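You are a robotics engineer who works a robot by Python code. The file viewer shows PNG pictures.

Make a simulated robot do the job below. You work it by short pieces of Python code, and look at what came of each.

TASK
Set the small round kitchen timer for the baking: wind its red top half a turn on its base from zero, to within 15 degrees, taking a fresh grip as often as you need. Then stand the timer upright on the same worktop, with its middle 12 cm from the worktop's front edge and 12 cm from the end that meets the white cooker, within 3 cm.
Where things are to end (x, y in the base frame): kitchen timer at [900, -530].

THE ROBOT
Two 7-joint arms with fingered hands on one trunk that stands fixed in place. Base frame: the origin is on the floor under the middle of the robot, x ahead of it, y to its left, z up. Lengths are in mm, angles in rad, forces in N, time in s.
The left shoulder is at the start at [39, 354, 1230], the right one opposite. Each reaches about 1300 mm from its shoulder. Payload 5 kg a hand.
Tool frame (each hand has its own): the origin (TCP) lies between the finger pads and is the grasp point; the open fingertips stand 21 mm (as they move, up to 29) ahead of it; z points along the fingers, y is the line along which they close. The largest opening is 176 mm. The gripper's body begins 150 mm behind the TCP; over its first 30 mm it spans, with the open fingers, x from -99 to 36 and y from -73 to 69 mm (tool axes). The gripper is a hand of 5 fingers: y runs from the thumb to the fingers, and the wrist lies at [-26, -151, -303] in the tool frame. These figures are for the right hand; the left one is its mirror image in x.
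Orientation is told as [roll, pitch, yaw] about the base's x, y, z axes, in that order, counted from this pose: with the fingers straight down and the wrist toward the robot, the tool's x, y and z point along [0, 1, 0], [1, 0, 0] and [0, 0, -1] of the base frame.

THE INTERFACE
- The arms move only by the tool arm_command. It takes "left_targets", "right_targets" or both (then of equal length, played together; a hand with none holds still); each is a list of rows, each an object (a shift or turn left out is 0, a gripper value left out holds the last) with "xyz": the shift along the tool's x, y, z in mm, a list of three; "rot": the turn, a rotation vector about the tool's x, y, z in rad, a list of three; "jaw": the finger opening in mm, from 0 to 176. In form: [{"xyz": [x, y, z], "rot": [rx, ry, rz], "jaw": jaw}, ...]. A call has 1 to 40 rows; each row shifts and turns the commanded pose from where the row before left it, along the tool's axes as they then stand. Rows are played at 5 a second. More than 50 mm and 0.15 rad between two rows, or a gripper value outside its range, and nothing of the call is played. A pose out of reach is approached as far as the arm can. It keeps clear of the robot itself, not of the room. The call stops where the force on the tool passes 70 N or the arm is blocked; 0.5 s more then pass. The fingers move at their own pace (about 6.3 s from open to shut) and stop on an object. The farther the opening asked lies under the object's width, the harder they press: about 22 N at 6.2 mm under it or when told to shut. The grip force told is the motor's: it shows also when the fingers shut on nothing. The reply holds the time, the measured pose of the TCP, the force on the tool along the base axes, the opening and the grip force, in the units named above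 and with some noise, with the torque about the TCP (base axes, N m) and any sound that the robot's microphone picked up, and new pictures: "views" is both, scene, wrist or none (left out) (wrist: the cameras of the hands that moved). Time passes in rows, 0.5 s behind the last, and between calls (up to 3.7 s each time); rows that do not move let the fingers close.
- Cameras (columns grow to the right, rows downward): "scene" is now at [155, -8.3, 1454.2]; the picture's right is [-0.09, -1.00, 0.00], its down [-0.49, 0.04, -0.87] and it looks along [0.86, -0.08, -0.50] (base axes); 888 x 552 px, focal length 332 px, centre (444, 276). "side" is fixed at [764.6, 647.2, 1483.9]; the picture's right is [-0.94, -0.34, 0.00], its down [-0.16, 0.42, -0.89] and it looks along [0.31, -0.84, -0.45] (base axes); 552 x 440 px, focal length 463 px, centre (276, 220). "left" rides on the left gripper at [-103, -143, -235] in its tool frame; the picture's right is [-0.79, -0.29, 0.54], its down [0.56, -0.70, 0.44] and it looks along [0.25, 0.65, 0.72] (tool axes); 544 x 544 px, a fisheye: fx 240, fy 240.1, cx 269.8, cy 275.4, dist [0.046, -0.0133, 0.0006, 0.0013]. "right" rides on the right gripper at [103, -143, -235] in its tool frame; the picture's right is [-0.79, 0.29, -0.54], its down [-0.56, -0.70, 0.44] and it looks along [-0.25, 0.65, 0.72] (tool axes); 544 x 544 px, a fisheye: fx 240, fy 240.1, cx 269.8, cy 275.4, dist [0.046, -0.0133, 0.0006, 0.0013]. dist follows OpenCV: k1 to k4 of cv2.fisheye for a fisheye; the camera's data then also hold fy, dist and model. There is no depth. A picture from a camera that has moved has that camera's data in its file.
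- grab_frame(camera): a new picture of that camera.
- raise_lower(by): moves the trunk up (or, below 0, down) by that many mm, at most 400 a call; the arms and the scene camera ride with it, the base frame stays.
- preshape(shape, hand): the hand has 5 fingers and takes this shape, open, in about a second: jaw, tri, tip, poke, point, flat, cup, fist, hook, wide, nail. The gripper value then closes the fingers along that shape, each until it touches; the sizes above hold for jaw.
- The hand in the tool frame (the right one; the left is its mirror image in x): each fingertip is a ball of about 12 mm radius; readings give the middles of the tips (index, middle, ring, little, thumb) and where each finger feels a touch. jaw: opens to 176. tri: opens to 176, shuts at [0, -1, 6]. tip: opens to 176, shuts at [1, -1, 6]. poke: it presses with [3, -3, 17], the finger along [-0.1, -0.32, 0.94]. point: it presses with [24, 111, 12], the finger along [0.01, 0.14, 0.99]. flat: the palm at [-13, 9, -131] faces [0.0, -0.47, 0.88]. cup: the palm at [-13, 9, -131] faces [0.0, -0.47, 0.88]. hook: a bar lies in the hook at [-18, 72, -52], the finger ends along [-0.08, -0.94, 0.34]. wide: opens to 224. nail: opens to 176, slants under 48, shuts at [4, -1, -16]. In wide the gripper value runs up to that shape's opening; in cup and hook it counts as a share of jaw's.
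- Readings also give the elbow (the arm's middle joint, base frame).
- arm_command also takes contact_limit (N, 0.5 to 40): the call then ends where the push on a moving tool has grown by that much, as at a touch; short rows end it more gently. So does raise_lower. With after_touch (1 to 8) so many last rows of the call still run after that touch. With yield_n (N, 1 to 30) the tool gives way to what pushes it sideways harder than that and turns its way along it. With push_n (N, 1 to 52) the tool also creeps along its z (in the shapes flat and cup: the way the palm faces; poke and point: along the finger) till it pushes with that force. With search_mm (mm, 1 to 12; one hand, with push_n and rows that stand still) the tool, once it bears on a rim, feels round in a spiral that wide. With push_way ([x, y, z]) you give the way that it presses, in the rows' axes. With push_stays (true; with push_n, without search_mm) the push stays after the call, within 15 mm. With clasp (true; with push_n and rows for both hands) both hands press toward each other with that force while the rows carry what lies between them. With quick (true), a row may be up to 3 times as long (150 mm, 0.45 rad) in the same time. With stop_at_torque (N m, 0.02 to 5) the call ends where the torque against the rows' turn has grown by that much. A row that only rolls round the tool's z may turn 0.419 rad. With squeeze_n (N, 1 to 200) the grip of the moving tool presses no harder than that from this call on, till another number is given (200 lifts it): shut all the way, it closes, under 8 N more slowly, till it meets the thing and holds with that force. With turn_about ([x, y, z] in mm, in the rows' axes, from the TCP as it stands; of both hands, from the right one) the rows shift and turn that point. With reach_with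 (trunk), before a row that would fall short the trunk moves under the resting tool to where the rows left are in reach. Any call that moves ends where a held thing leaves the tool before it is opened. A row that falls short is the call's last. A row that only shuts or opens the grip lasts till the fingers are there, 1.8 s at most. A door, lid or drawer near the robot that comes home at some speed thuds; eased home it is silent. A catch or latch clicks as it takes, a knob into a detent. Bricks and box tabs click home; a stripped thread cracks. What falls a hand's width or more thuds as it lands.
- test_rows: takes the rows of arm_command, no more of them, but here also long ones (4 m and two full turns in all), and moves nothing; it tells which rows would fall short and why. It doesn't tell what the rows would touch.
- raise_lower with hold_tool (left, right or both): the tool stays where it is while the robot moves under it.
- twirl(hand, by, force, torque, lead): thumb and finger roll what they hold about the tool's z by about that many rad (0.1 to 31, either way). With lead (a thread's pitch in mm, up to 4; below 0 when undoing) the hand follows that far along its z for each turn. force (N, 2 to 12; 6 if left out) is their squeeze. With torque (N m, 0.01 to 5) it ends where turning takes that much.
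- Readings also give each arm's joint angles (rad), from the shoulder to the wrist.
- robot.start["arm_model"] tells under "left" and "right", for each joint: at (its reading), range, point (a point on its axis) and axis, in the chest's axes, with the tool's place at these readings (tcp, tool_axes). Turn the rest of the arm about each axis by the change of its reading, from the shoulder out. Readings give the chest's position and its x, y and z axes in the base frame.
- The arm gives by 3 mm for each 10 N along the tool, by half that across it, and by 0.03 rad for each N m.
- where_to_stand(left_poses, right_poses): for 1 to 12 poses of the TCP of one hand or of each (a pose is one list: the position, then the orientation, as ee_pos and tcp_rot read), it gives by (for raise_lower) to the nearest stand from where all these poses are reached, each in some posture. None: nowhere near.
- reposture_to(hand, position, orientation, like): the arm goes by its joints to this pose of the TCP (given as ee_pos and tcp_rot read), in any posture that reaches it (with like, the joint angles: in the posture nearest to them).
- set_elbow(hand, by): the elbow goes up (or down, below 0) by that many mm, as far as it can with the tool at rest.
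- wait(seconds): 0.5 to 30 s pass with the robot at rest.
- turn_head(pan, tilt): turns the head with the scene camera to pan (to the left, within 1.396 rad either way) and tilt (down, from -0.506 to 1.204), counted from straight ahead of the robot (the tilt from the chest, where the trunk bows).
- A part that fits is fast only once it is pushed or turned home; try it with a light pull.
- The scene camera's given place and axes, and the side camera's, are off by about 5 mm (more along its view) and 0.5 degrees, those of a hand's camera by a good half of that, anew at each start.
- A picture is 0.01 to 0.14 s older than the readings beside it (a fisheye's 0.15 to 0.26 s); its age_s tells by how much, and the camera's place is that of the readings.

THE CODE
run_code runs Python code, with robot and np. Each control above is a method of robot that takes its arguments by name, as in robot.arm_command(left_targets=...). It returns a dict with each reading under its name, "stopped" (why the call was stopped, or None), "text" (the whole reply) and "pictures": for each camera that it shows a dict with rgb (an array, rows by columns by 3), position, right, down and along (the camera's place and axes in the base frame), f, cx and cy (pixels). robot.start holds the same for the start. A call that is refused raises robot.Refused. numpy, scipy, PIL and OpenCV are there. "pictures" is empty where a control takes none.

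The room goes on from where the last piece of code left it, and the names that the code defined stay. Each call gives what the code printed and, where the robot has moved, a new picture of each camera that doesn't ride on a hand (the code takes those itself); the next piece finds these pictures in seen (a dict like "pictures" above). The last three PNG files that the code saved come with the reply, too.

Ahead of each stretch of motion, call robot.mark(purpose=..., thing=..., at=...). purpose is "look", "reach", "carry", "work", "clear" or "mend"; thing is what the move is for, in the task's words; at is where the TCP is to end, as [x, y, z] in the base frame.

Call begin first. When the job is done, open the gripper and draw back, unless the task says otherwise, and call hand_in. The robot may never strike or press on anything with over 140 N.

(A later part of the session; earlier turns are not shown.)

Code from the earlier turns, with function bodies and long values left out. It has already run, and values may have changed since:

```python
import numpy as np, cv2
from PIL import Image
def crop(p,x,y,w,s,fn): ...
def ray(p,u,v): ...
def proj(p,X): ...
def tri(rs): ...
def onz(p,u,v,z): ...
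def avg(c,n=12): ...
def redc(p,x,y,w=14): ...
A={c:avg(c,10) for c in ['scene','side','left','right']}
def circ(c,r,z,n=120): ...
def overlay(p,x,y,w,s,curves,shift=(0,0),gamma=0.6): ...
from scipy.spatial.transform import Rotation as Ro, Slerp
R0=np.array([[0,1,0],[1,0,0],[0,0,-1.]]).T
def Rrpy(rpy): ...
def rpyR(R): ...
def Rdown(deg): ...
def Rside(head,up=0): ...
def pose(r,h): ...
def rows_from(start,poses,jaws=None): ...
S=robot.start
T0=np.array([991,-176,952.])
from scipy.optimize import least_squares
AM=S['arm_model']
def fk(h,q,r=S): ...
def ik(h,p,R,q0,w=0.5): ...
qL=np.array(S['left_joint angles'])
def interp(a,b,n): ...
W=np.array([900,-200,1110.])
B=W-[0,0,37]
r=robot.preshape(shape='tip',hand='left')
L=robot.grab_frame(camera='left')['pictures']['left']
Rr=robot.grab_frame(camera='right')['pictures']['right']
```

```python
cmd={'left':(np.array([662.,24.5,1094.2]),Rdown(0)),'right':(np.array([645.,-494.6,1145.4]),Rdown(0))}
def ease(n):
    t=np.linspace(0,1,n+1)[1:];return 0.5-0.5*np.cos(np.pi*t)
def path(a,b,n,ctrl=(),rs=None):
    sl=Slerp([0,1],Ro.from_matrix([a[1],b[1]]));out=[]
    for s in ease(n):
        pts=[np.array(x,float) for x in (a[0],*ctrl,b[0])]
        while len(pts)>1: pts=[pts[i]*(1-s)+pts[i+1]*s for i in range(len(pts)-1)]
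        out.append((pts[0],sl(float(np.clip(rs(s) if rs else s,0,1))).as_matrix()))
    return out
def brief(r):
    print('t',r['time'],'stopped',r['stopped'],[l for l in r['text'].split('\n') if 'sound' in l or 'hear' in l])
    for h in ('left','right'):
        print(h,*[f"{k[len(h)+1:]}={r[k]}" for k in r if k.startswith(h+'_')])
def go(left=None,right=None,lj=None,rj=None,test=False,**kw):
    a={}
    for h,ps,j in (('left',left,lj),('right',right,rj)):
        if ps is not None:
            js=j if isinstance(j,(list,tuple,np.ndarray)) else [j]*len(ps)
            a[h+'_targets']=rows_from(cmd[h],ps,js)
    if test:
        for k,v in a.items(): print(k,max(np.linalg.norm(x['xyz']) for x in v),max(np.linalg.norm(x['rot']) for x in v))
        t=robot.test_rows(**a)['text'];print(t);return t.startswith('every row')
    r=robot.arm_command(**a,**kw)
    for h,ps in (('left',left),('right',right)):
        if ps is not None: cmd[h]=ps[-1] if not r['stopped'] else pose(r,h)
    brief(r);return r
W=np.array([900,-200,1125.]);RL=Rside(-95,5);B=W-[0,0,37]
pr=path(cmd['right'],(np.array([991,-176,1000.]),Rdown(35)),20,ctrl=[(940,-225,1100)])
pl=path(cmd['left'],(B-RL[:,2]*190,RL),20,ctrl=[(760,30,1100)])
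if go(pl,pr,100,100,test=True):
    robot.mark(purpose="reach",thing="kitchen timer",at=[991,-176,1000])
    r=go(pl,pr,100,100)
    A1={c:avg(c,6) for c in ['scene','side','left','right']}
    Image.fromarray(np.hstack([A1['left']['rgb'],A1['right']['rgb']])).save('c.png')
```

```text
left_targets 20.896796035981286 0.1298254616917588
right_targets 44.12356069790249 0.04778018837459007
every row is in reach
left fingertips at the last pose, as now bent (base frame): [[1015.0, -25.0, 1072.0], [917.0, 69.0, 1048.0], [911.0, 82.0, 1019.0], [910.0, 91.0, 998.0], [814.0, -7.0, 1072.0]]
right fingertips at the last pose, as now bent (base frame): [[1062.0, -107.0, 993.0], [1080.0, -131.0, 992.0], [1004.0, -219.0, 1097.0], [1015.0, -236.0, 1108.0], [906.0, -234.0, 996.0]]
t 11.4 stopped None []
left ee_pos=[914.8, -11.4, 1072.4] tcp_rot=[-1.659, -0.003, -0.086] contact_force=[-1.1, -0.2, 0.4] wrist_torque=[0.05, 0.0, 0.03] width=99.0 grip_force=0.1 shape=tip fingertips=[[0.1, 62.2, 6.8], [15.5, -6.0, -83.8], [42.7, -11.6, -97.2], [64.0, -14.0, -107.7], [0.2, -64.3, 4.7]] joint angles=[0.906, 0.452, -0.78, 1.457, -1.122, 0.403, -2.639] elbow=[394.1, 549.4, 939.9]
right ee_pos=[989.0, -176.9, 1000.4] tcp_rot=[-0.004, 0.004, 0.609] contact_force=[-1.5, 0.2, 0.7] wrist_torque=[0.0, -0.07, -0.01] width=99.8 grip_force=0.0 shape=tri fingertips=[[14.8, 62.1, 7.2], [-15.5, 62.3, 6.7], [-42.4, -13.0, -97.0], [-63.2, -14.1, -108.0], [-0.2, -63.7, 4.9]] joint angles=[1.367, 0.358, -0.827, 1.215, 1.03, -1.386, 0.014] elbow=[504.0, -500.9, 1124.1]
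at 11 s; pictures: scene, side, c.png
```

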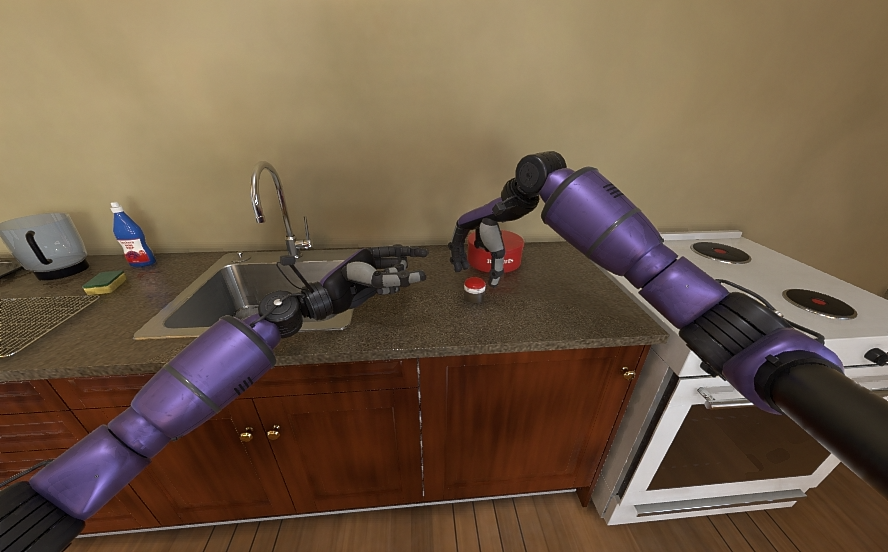

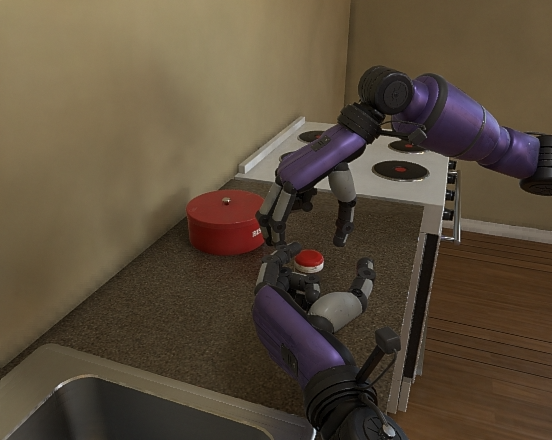

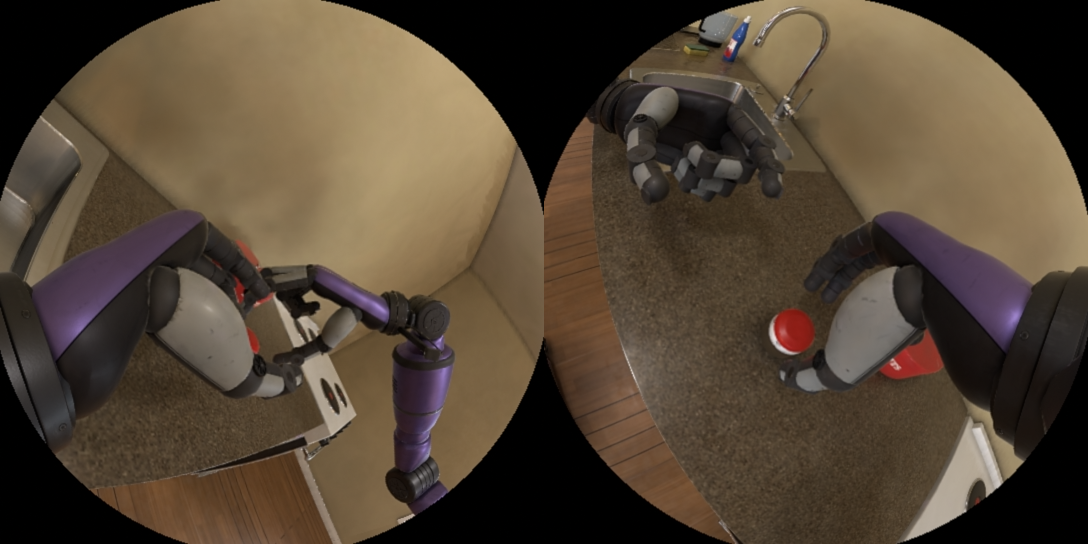

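```python
from scipy.ndimage import map_coordinates
def band_edges(p,c,r,z0,z1,span=55,search=7,step=5):
    az=np.arctan2(p['position'][1]-c[1],p['position'][0]-c[0]);g=p['rgb'][...,1].astype(float);lo=[];hi=[]
    for a in az+np.radians(np.arange(-span,span+1,step)):
        zs=np.linspace(z0-search,z1+search,200)
        uv=proj(p,np.stack([np.full(200,c[0]+r*np.cos(a)),np.full(200,c[1]+r*np.sin(a)),zs],1))
        v=map_coordinates(g,[uv[:,1],uv[:,0]],order=1);th=(np.percentile(v,90)+np.percentile(v,10))/2
        i=np.nonzero(v>th)[0]
        if len(i) and i[0]>0 and i[-1]<199: lo.append(uv[i[0]]);hi.append(uv[i[-1]])
    return np.array(lo),np.array(hi)
views=[(A['scene'],.5,5),(A['side'],.5,5),(A['left'],.3,3),(A['right'],.3,3),(A1['right'],.3,3)]
E=[band_edges(p,(991,-176),31.5,934,949,search=18) for p,_,_ in views]
print([len(e[0]) for e in E])
def dcurve(uv,C): return np.min(np.linalg.norm(uv[:,None]-C[None],axis=2),1)
def res(x):
    out=[]
    for k,((p,sa,sp),(lo,hi)) in enumerate(zip(views,E)):
        sh=x[5+2*k:7+2*k];d=np.linalg.norm(p['position']-[991,-176,945]);sig=p['f']*np.hypot(np.radians(sa),sp/d)*0.7
        for e,z in((lo,x[3]),(hi,x[4])):
            for u,v in e:
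                X=onz(p,u-sh[0],v-sh[1],z);out.append((np.hypot(*(X[:2]-x[:2]))-x[2])*p['f']/d*0.6/0.3)
        out+=list(sh/sig)
    return np.array(out)
s=least_squares(res,np.r_[991,-176,31.5,934,949,np.zeros(10)]);print(s.x, np.sqrt(np.diag(np.linalg.inv(s.jac.T@s.jac))))
x=s.x
cur=[circ(x[:2],x[2],x[3]),circ(x[:2],x[2],x[4]),circ(x[:2],30,900)]
def tips(r,h):
    p,R=pose(r,h);return p+np.array(r[h+'_fingertips'])@R.T
def ball(p,c,rad=12):
    d=c-p['position'];d/=np.linalg.norm(d);u=np.cross(d,[0,0,1]);u/=np.linalg.norm(u);v=np.cross(d,u);t=np.linspace(0,6.28,40)
    return c+rad*(np.outer(np.cos(t),u)+np.outer(np.sin(t),v))
Image.fromarray(overlay(A1['right'],255,330,75,6,cur+[ball(A1['right'],t) for t in tips(r,'right')[[0,1,4]]])).save('a.png')
Image.fromarray(np.hstack([overlay(A1[c],u,v,60,6,cur+[ball(A1[c],t) for t in list(tips(r,'right')[[0,1,4]])+list(tips(r,'left')[[0,4]])]) for c,u,v in(('scene',460,270),('side',320,255))])).save('b.png')
Image.fromarray(overlay(A1['right'],248,332,32,14,[],gamma=1)).save('c.png')
```

```text
[23, 23, 23, 23, 13]
[ 993.09 -173.61   31.06  944.41  959.47    0.06    4.63    0.62   -0.92   -0.1    -0.09    0.39    0.81   -0.19   -1.4 ] [3.27 1.54 0.56 3.62 3.53 0.59 0.69 1.54 1.31 0.65 0.74 0.65 0.73 1.26 1.18]
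at 11 s; pictures: a.png, b.png, c.png
```

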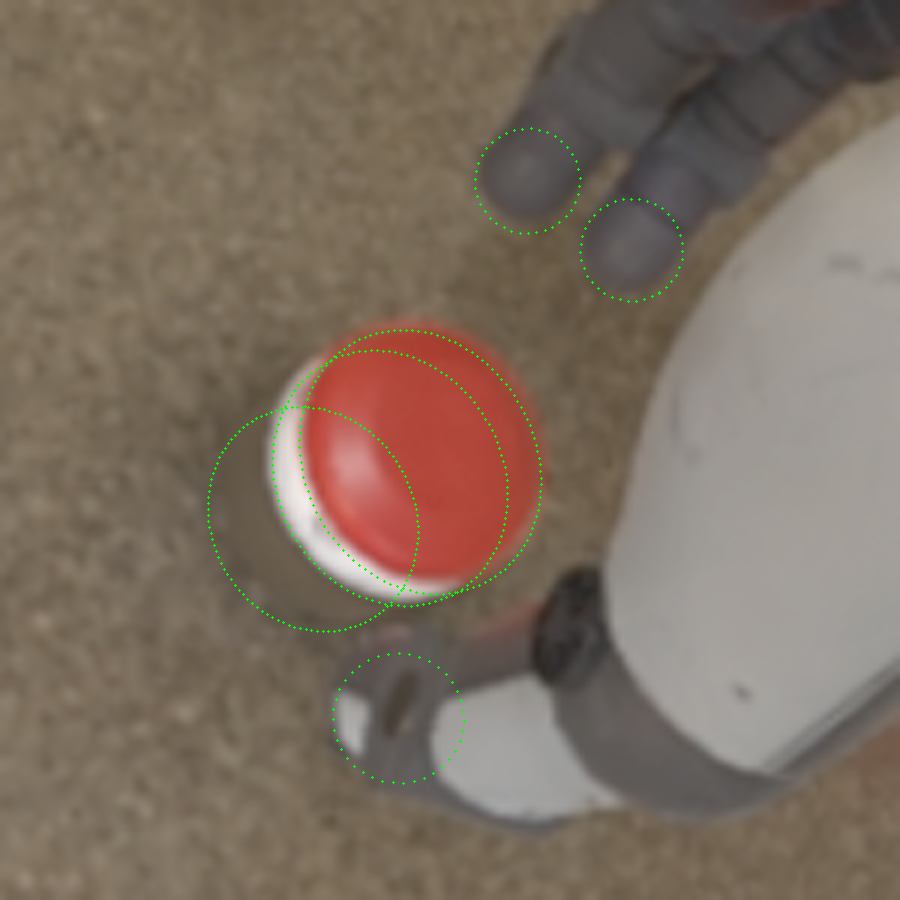

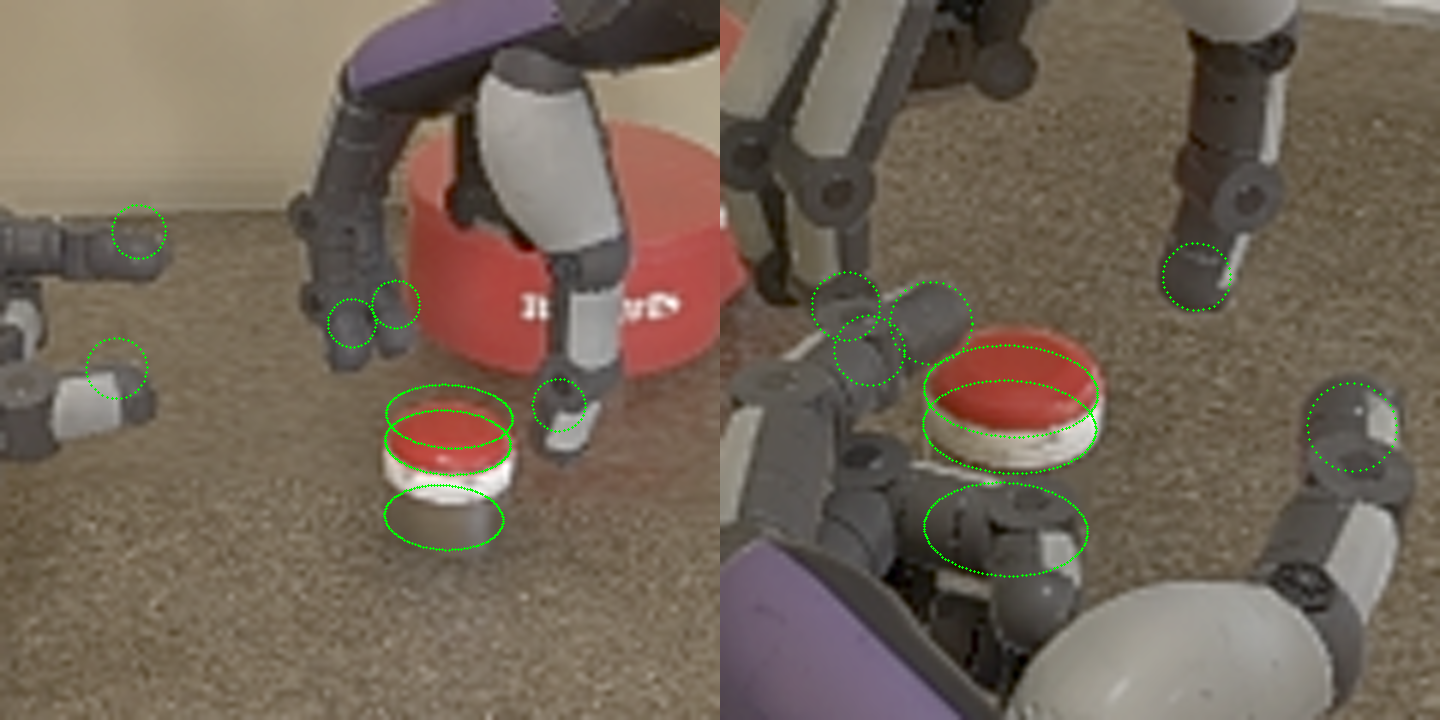

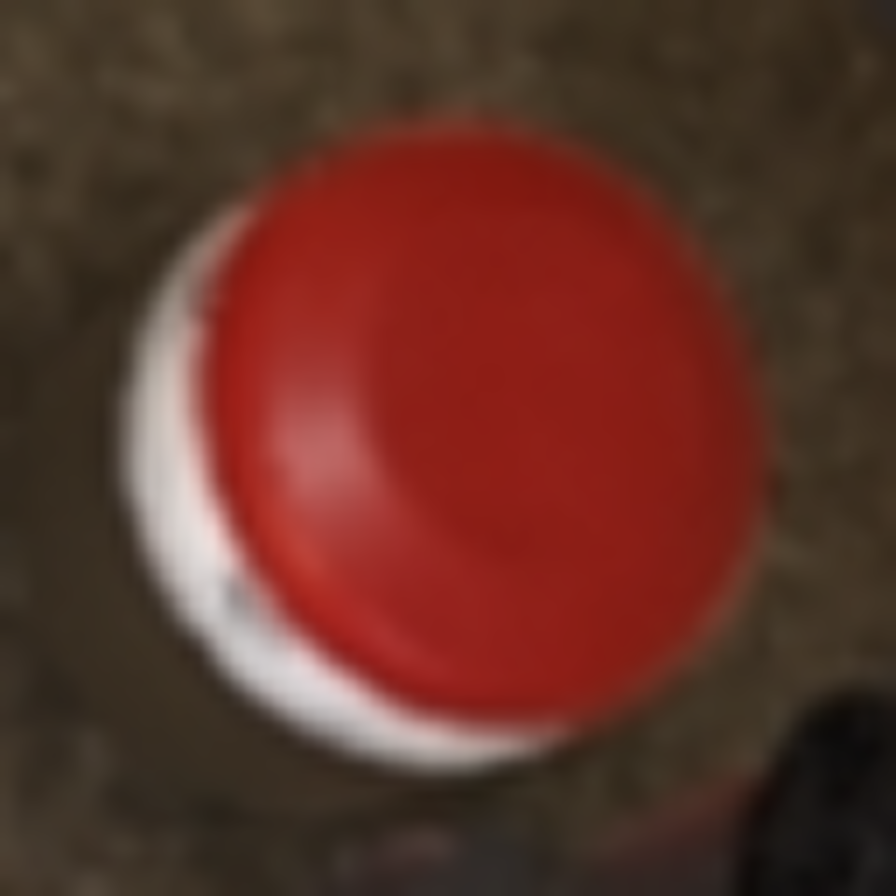

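```python
pri=[((-0.7,4.1),0.5),((0.2,-0.3),0.6),((0,0),1.2),((-0.2,-0.6),1.0),((-0.4,-1.3),0.6)]
def res2(x):
    out=[]
    for k,((p,sa,sp),(lo,hi)) in enumerate(zip(views,E)):
        sh=x[5+2*k:7+2*k];d=np.linalg.norm(p['position']-[991,-176,945])
        for e,z in((lo,x[3]),(hi,x[4])):
            for u,v in e:
                X=onz(p,u-sh[0],v-sh[1],z);out.append((np.hypot(*(X[:2]-x[:2]))-x[2])*p['f']/d*0.6/0.3)
        out+=list((sh-pri[k][0])/pri[k][1])
    return np.array(out)
E=[band_edges(p,(993,-174),31.5,944-(12 if k==0 else 0),959-(12 if k==0 else 0),search=9) for k,(p,_,_) in enumerate(views)]
print([len(e[0]) for e in E])
s=least_squares(res2,x);print(s.x, np.sqrt(np.diag(np.linalg.inv(s.jac.T@s.jac))))
```

```text
[23, 23, 23, 23, 20]
[ 992.56 -174.28   30.75  944.65  959.56   -0.23    4.65    0.31   -0.64   -0.36    0.1     0.25    0.72   -0.42   -2.  ] [0.98 0.69 0.43 1.21 1.18 0.25 0.27 0.44 0.42 0.31 0.29 0.3  0.32 0.49 0.48]
at 11 s; pictures: none, as the robot has not moved
```

```python
def meas(n=10):
    rs=[robot.grab_frame(camera='side') for i in range(n)]
    o={}
    for h in('left','right'):
        o[h]=(np.mean([q[h+'_ee_pos'] for q in rs],0),Ro.from_matrix([pose(q,h)[1] for q in rs]).mean().as_matrix())
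        for k in('fingertips','contact_force','wrist_torque','width','grip_force'): o[h+'_'+k]=np.mean([q[h+'_'+k] for q in rs],0)
        o[h+'_sd']=np.std([q[h+'_ee_pos'] for q in rs],0)
    o['time']=rs[-1]['time']
    return o
g=robot.grab_frame(camera='side');print(g.keys())
if 'right_ee_pos' in g:
    m=meas();print(m['right'][0],m['right_sd'],m['left'][0],cmd['left'][0],m['time'])
    cmd['right']=(m['right'][0],cmd['right'][1])
else:
    cmd['right']=(np.array([989.8,-176.5,1000.2]),cmd['right'][1])
G=np.array([992.1,-174.6,961.5])
robot.mark(purpose="reach",thing="kitchen timer",at=G.tolist())
r=go(right=path(cmd['right'],(G,Rdown(35)),6),rj=[98,94,88,82,76,74],squeeze_n=15)
A2={c:avg(c,6) for c in ['scene','side','right']}
Image.fromarray(np.hstack([overlay(A2[c],u,v,40,8,[]) for c,u,v in(('scene',475,285),('side',309,260))])).save('b.png')
Image.fromarray(overlay(A2['right'],265,325,75,6,[])).save('a.png')
```

```text
dict_keys(['stopped', 'text', 'taken', 'pictures'])
t 13.0 stopped None []
left ee_pos=[915.3, -11.4, 1072.2] tcp_rot=[-1.659, -0.003, -0.088] contact_force=[-0.9, -0.8, 0.2] wrist_torque=[0.03, 0.02, -0.01] width=99.0 grip_force=0.0 shape=tip fingertips=[[0.1, 62.2, 6.8], [15.5, -6.0, -83.8], [42.7, -11.6, -97.2], [64.0, -14.0, -107.7], [0.2, -64.3, 4.7]] joint angles=[0.906, 0.45, -0.778, 1.454, -1.119, 0.407, -2.642] elbow=[398.6, 549.0, 940.3]
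right ee_pos=[992.9, -174.9, 961.3] tcp_rot=[-0.002, 0.004, 0.609] contact_force=[-0.3, -1.0, 0.4] wrist_torque=[-0.05, -0.01, -0.02] width=73.7 grip_force=0.1 shape=tri fingertips=[[13.3, 48.8, 7.1], [-16.3, 48.9, 7.4], [-44.5, -11.9, -97.1], [-63.2, -14.1, -108.0], [0.1, -51.1, 5.0]] joint angles=[1.323, 0.358, -0.833, 1.213, 1.011, -1.346, 0.005] elbow=[498.3, -504.1, 1104.9]
at 13 s; pictures: scene, side, b.png, a.png
```

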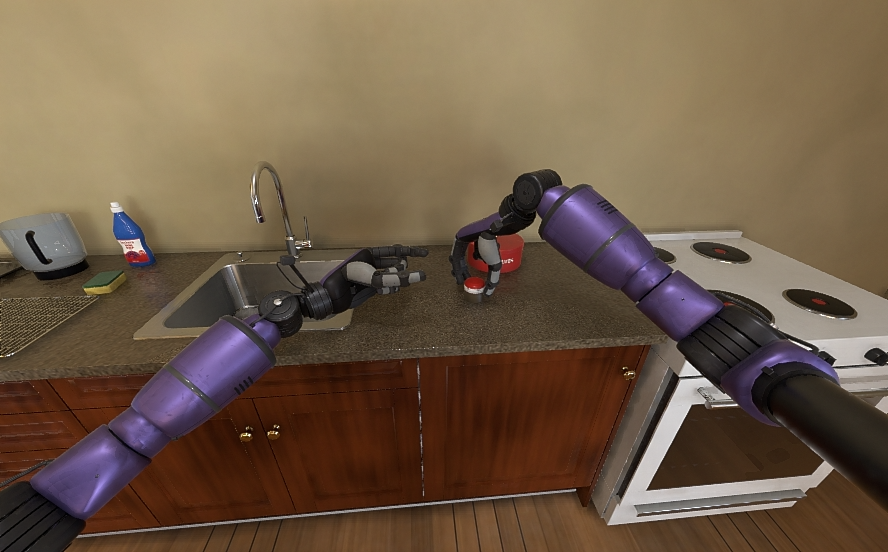

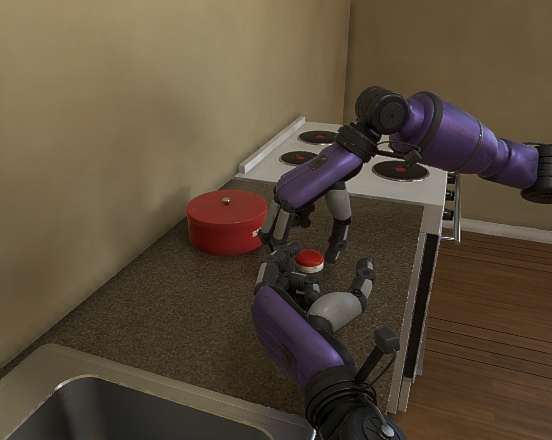

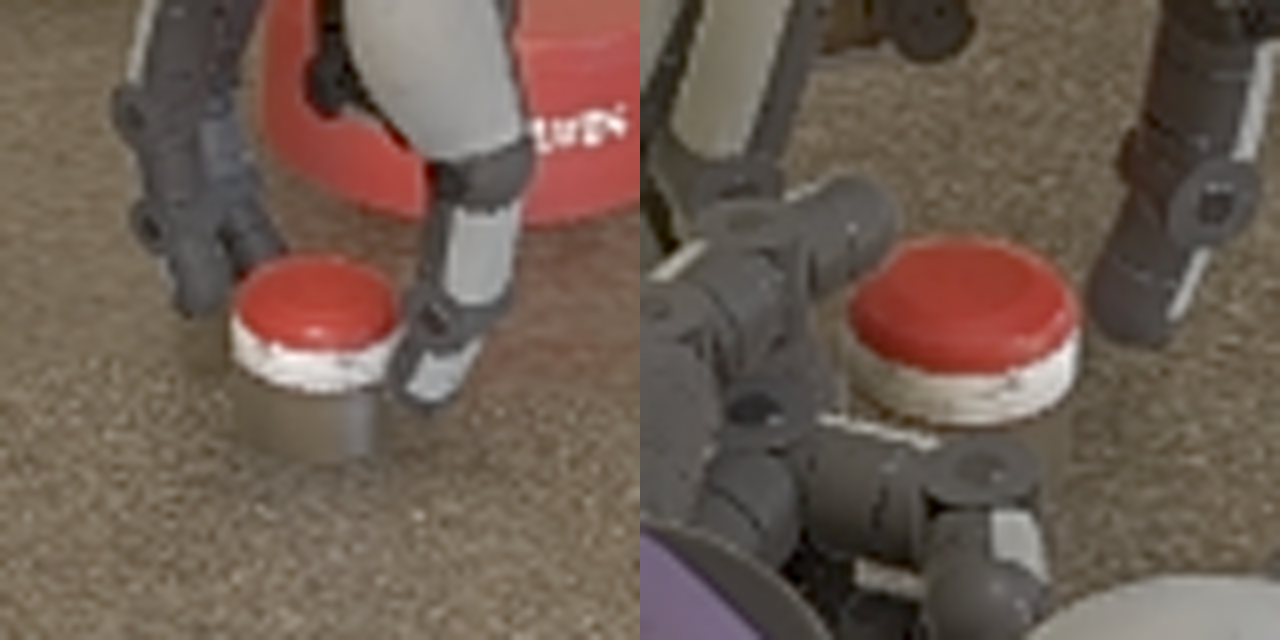

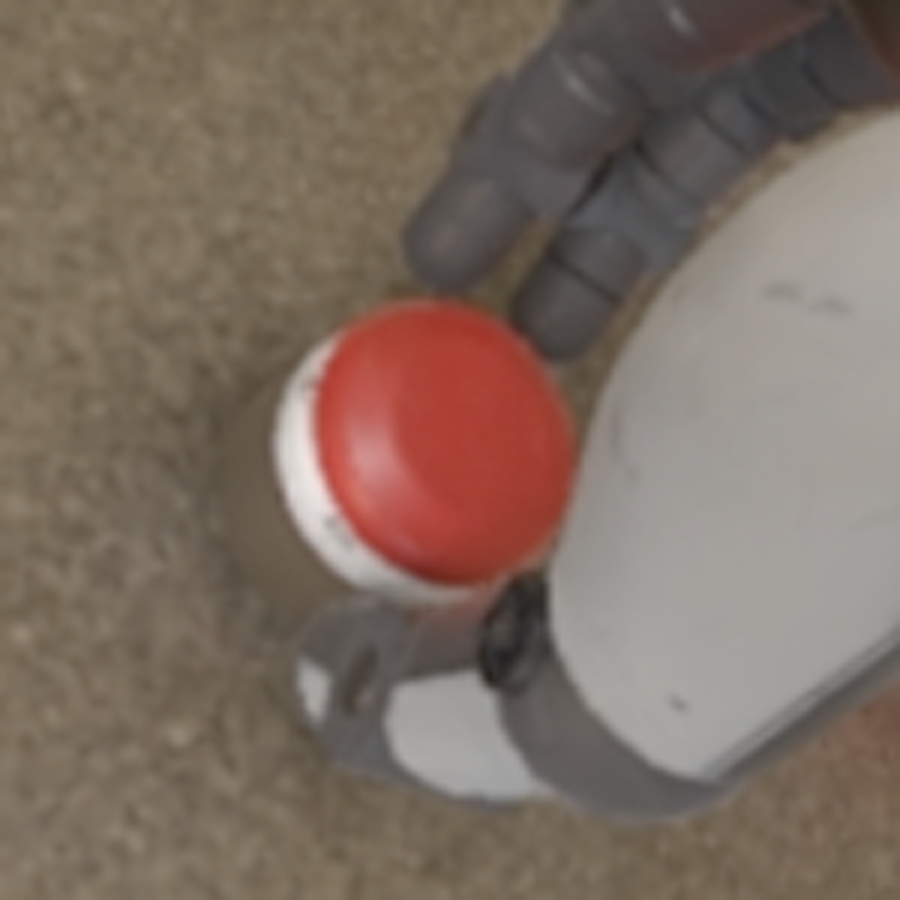

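```python
G=np.array([991.7,-174.4,960.7])
r=go(right=[(G,Rdown(35))]*4,rj=[50]*4,squeeze_n=16)
print(r['text'])
A3={c:avg(c,6) for c in ['scene','side','right']}
Image.fromarray(np.hstack([overlay(A3[c],u,v,40,8,[]) for c,u,v in(('scene',475,285),('side',309,260))])).save('b.png')
Image.fromarray(overlay(A3['right'],265,325,75,6,[])).save('a.png')
```

```text
t 14.7 stopped None []
left ee_pos=[914.8, -10.8, 1071.6] tcp_rot=[-1.659, -0.003, -0.088] contact_force=[0.0, 1.0, -0.1] mean force=[-0.04, 0.18, 0.13] wrist_torque=[0.01, 0.0, 0.03] width=99.0 grip_force=0.0 shape=tip fingertips=[[0.1, 62.2, 6.8], [15.5, -6.0, -83.8], [42.7, -11.6, -97.2], [64.0, -14.0, -107.7], [0.2, -64.3, 4.7]] joint angles=[0.906, 0.45, -0.778, 1.454, -1.119, 0.407, -2.642] elbow=[398.6, 549.0, 940.3]
right ee_pos=[991.2, -174.3, 959.5] tcp_rot=[-0.004, 0.002, 0.609] contact_force=[1.0, -0.4, 0.1] mean force=[0.44, -0.07, -0.26] wrist_torque=[0.0, -0.05, -0.01] width=55.3 grip_force=16.2 shape=tri fingertips=[[16.2, 39.1, 6.2], [-14.9, 37.5, 6.1], [-44.1, -9.6, -112.9], [-63.4, -9.3, -122.2], [-0.3, -41.6, 4.9]] touch=[[11.2, 29.5, 6.8], [-10.2, 28.4, 5.7], None, None, [2.3, -30.3, 4.5]] joint angles=[1.321, 0.36, -0.834, 1.218, 1.009, -1.346, 0.007] elbow=[496.5, -506.8, 1102.2]
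time: 14.7
left_ee_pos: [914.8, -10.8, 1071.6]
left_tcp_rot: [-1.659, -0.003, -0.088]
left_contact_force: [0.0, 1.0, -0.1]
left_mean force: [-0.04, 0.18, 0.13]
left_wrist_torque: [0.01, 0.0, 0.03]
left_width: 99.0
left_grip_force: 0.0
left_shape: tip
left_fingertips: [[0.1, 62.2, 6.8], [15.5, -6.0, -83.8], [42.7, -11.6, -97.2], [64.0, -14.0, -107.7], [0.2, -64.3, 4.7]]
left_joint angles: [0.906, 0.45, -0.778, 1.454, -1.119, 0.407, -2.642]
left_elbow: [398.6, 549.0, 940.3]
right_ee_pos: [991.2, -174.3, 959.5]
right_tcp_rot: [-0.004, 0.002, 0.609]
right_contact_force: [1.0, -0.4, 0.1]
right_mean force: [0.44, -0.07, -0.26]
right_wrist_torque: [0.0, -0.05, -0.01]
right_width: 55.3
right_grip_force: 16.2
right_shape: tri
right_fingertips: [[16.2, 39.1, 6.2], [-14.9, 37.5, 6.1], [-44.1, -9.6, -112.9], [-63.4, -9.3, -122.2], [-0.3, -41.6, 4.9]]
right_touch: [[11.2, 29.5, 6.8], [-10.2, 28.4, 5.7], -, -, [2.3, -30.3, 4.5]]
right_joint angles: [1.321, 0.36, -0.834, 1.218, 1.009, -1.346, 0.007]
right_elbow: [496.5, -506.8, 1102.2]
right joints allow a turn about the tool's z of: [1.92, -0.698]
trunk travel left (down, up): [-390.0, 411.0]
chest position: [36.7, 0.5, 1232.3]
chest axes: [[0.996, -0.0001, -0.0899], [0.0001, 1.0, 0.0], [0.0899, 0.0, 0.996]]
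head pan, tilt: [-0.089, 0.506]
at 15 s; pictures: scene, side, b.png, a.png
```

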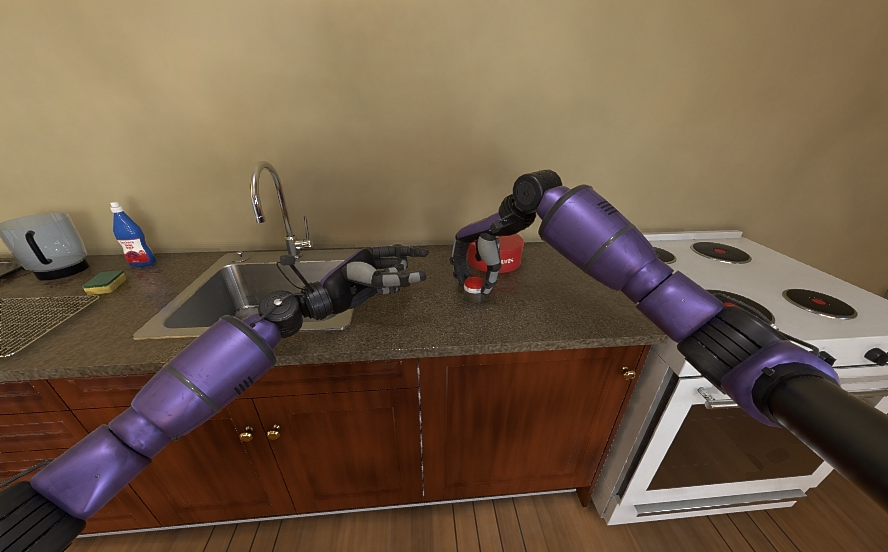

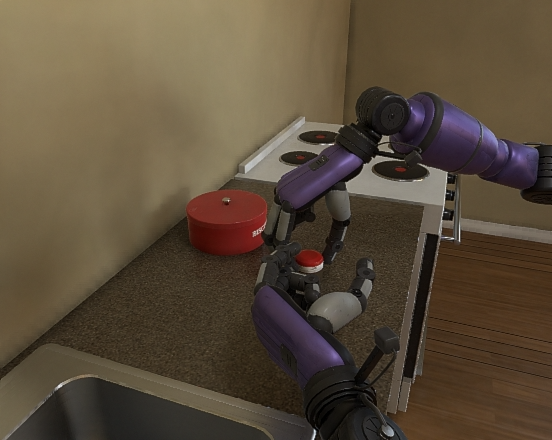

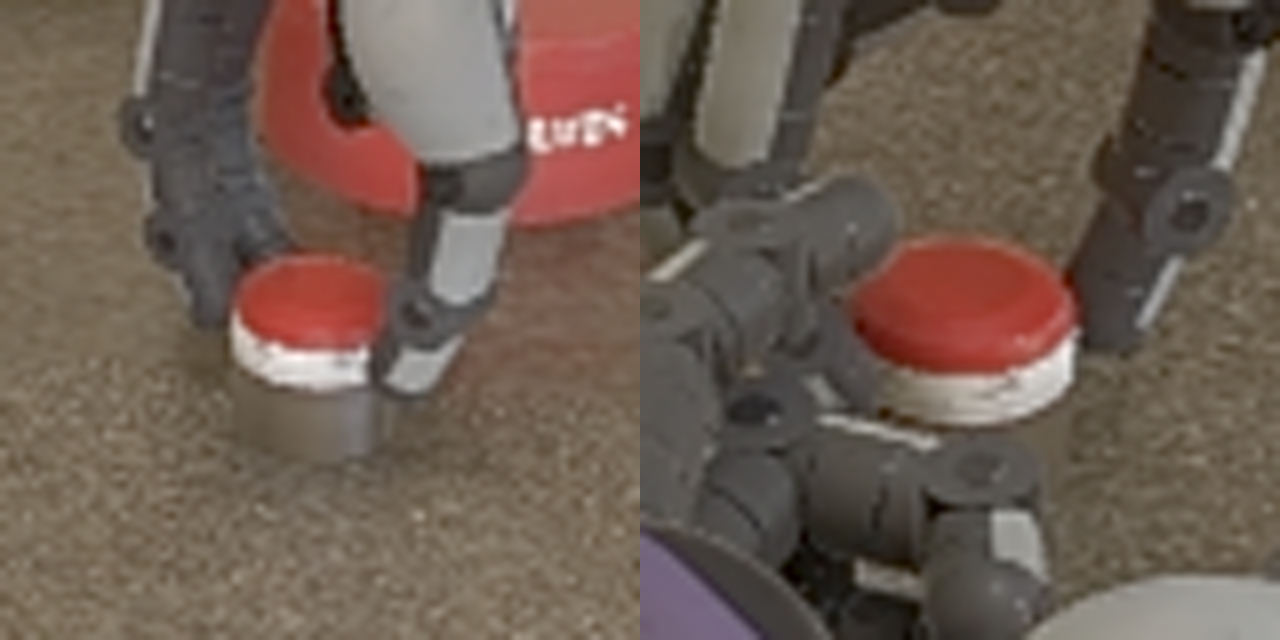

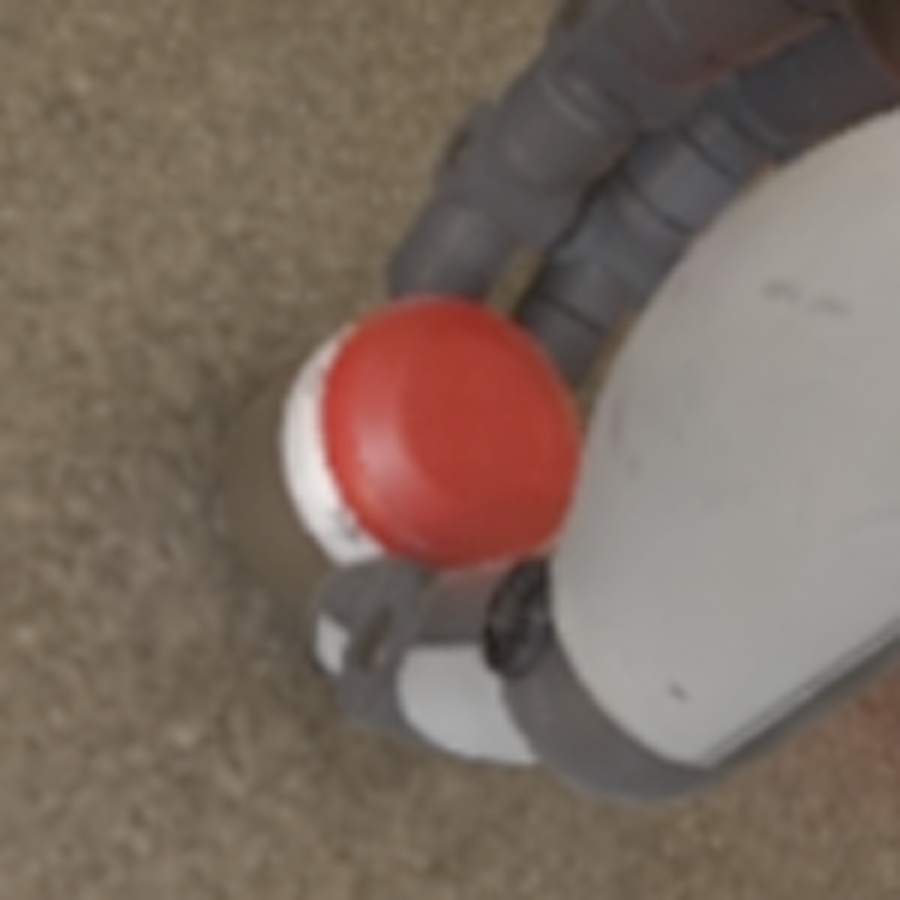

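```python
W=np.array([893,-200,1135.]);PS=102
pr=path(cmd['right'],(W,Rdown(PS)),18,ctrl=[G+[0,0,110]],rs=lambda s:max(0,(s-0.05)/0.95))
ok=go(right=pr+[(W,Rdown(PS-a)) for a in range(15,211,15)],test=True)
if ok:
    robot.mark(purpose="carry",thing="kitchen timer",at=W.tolist())
    r=go(right=pr)
    A4={c:avg(c,6) for c in ['scene','side','left','right']}
    Image.fromarray(np.hstack([A4['left']['rgb'],A4['right']['rgb']])).save('c.png')
    def zooms(AA,X,ws=dict(scene=40,side=50,left=50,right=50),cur=[],gamma=0.7):
        ims=[]
        for c in AA:
            u,v=proj(AA[c],X)[0].round().astype(int);w=ws[c]
            ims.append(cv2.resize(overlay(AA[c],u,v,w,600//w,cur,gamma=gamma),(600,600)))
        while len(ims)<4: ims.append(ims[0]*0)
        return Image.fromarray(np.vstack([np.hstack(ims[:2]),np.hstack(ims[2:])]))
    zooms(A4,W-[0,0,20]).save('a.png')
```

```text
right_targets 17.643435431037673 0.2617993877991496
every row is in reach
right fingertips at the last pose, as now bent (base frame): [[896.0, -241.0, 1127.0], [867.0, -231.0, 1128.0], [854.0, -176.0, 1247.0], [835.0, -170.0, 1256.0], [906.0, -160.0, 1129.0]]
t 18.8 stopped None []
left ee_pos=[914.9, -10.6, 1071.6] tcp_rot=[-1.659, -0.003, -0.088] contact_force=[0.2, 0.0, 0.3] wrist_torque=[-0.02, 0.02, -0.01] width=99.0 grip_force=0.0 shape=tip fingertips=[[0.1, 62.2, 6.8], [15.5, -6.0, -83.8], [42.7, -11.6, -97.2], [64.0, -14.0, -107.7], [0.2, -64.3, 4.7]] joint angles=[0.909, 0.452, -0.78, 1.456, -1.121, 0.405, -2.639] elbow=[397.3, 549.6, 940.7]
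right ee_pos=[893.0, -199.0, 1134.7] tcp_rot=[0.003, 0.003, 1.782] contact_force=[-0.5, -0.1, -2.5] wrist_torque=[-0.06, -0.11, -0.03] width=54.8 grip_force=16.0 shape=tri fingertips=[[16.2, 39.1, 6.2], [-14.9, 37.5, 6.1], [-43.7, -6.9, -113.5], [-64.5, -8.8, -123.3], [-0.3, -41.6, 4.9]] touch=[[11.5, 30.3, 7.0], [-10.4, 28.8, 5.8], None, None, [2.2, -29.8, 4.7]] joint angles=[1.639, 0.255, -0.805, 0.77, 1.63, -1.876, -1.164] elbow=[531.2, -453.9, 1251.5]
at 19 s; pictures: scene, side, c.png, a.png
```

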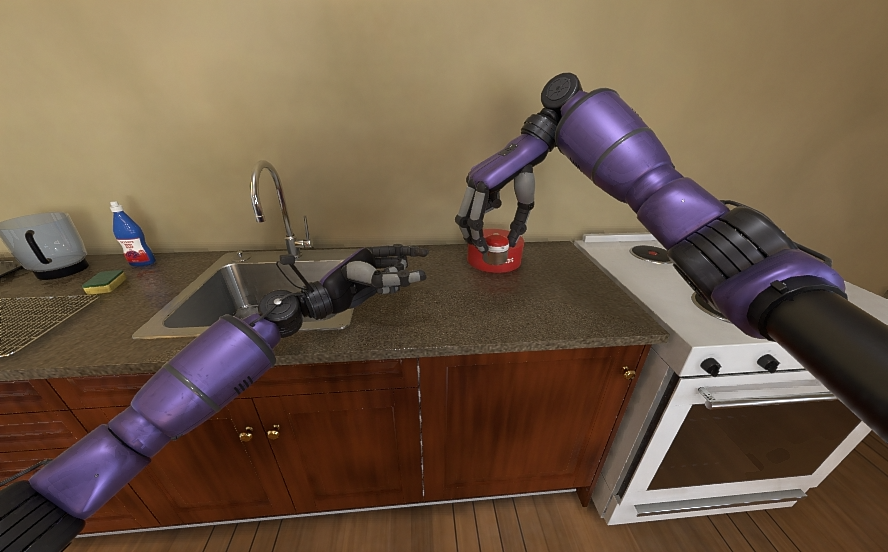

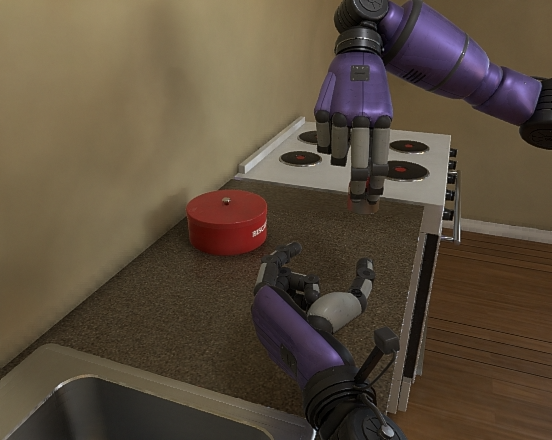

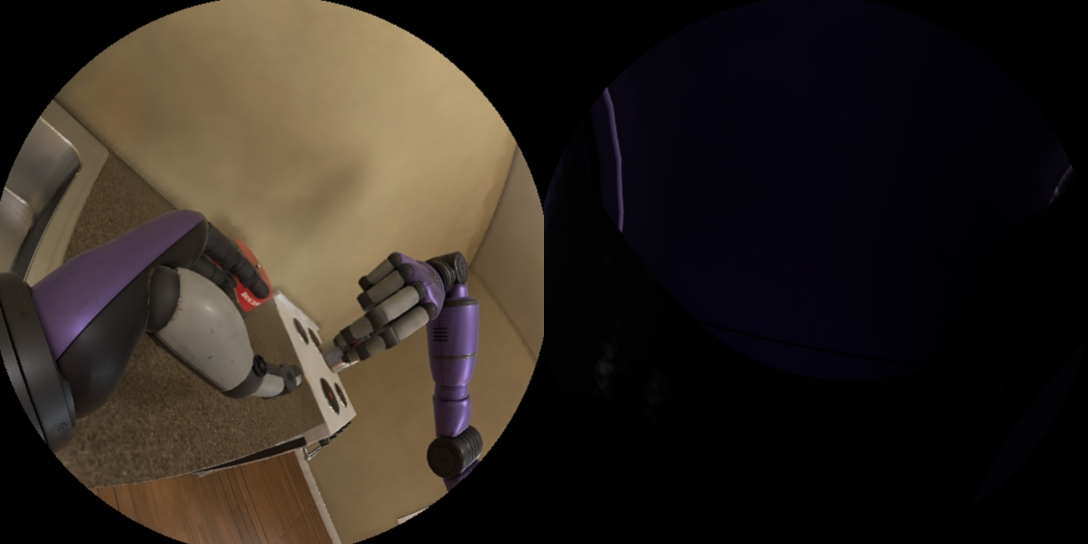

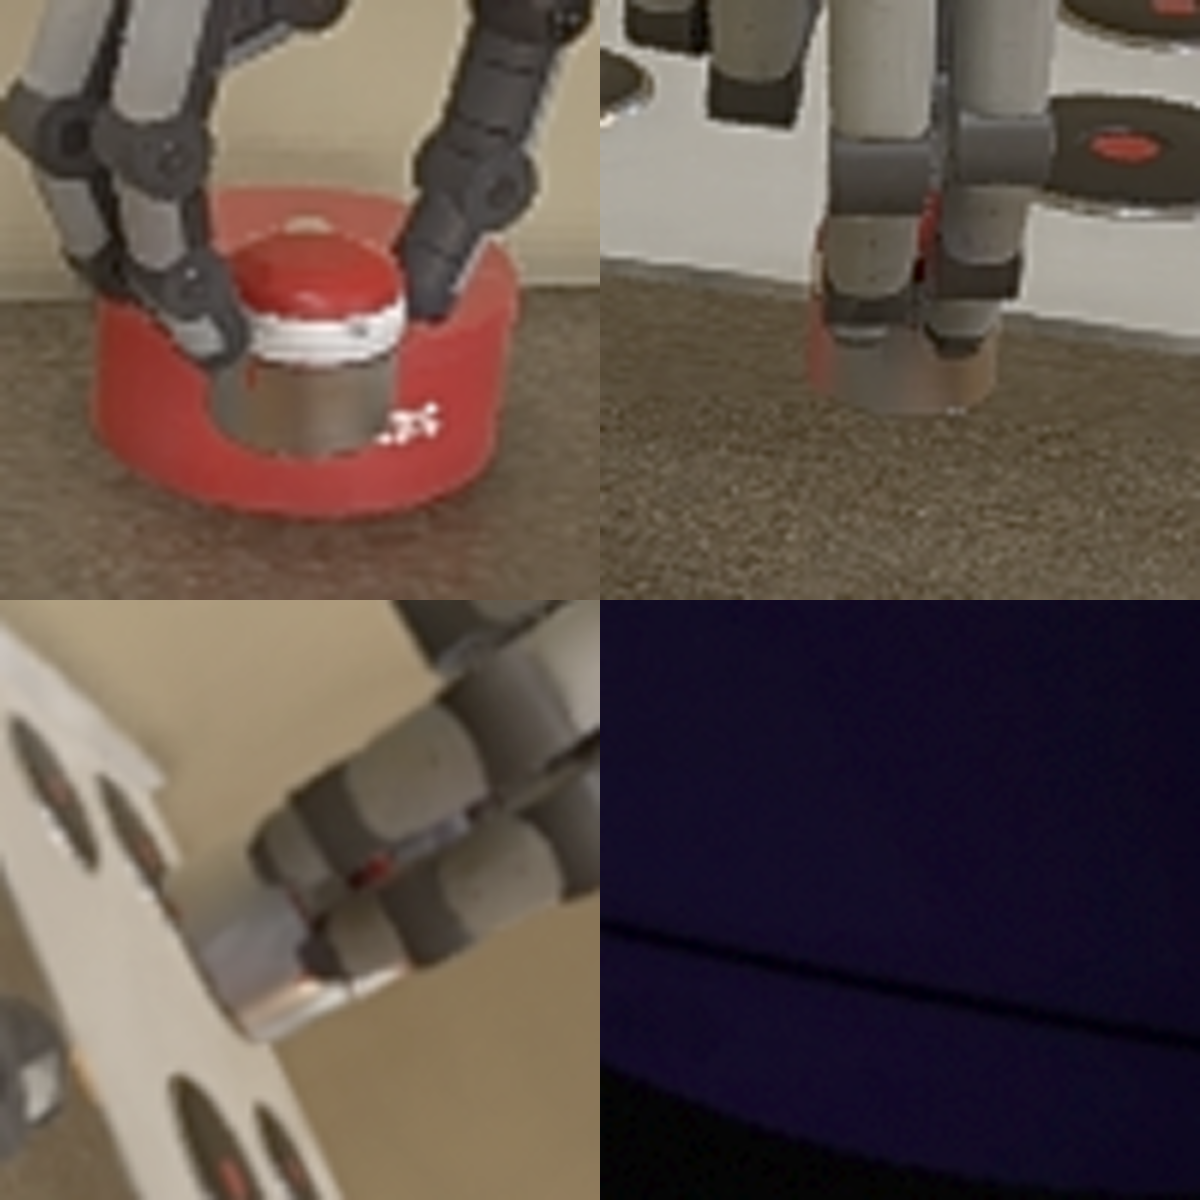

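```python
cmd['left']=(np.array([914.9,-11.0,1071.9]),Rrpy([-1.659,-0.003,-0.088]))
cmd['right']=(np.array([893,-199.5,1134.8]),cmd['right'][1])
cT=np.array([2.2,0.3,0])
C=cmd['right'][0]+cmd['right'][1]@(cT+[0,0,36])
B=C-RL@np.array([0.1,-0.5,5.7]);print(C,B)
pl=path(cmd['left'],(B,RL),11,ctrl=[B-RL[:,2]*90])
if go(left=pl,test=True):
    robot.mark(purpose="reach",thing="kitchen timer's base",at=B.tolist())
    r=go(left=pl,lj=[96,92,88,84,84,84,84,84,80,76,73],squeeze_n=16)
    A5={c:avg(c,6) for c in ['scene','side','left']}
    zooms(A5,W-[0,0,20]).save('a.png')
```

```text
[ 890.79 -199.66 1098.8 ] [ 891.78 -194.04 1098.4 ]
left_targets 26.52612301678817 0.00045935963164610966
every row is in reach
left fingertips at the last pose, as now bent (base frame): [[954.0, -207.0, 1098.0], [894.0, -113.0, 1076.0], [889.0, -101.0, 1047.0], [888.0, -92.0, 1025.0], [829.0, -194.0, 1098.0]]
t 21.5 stopped None []
left ee_pos=[892.1, -194.7, 1097.0] tcp_rot=[-1.662, -0.001, -0.092] contact_force=[-0.3, 0.2, 0.6] wrist_torque=[-0.03, 0.0, -0.01] width=65.4 grip_force=0.0 shape=tip fingertips=[[0.7, 49.1, 6.2], [14.6, -7.2, -83.1], [42.7, -11.6, -97.2], [63.9, -14.9, -107.9], [0.2, -49.6, 4.4]] joint angles=[1.187, 0.335, -1.234, 1.429, -1.276, 0.024, -2.278] elbow=[474.2, 488.9, 1025.6]
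right ee_pos=[892.4, -198.8, 1134.9] tcp_rot=[0.005, 0.003, 1.782] contact_force=[0.2, 0.6, -1.3] wrist_torque=[-0.03, -0.03, 0.01] width=54.8 grip_force=16.1 shape=tri fingertips=[[16.2, 39.1, 6.2], [-14.9, 37.5, 6.1], [-43.7, -6.9, -113.5], [-64.5, -8.8, -123.3], [-0.3, -41.6, 4.9]] touch=[[11.2, 30.7, 6.3], [-9.5, 29.5, 6.6], None, None, [1.4, -29.3, 5.7]] joint angles=[1.641, 0.255, -0.805, 0.764, 1.628, -1.876, -1.166] elbow=[528.5, -451.5, 1253.8]
at 35 s; pictures: scene, side, a.png
```

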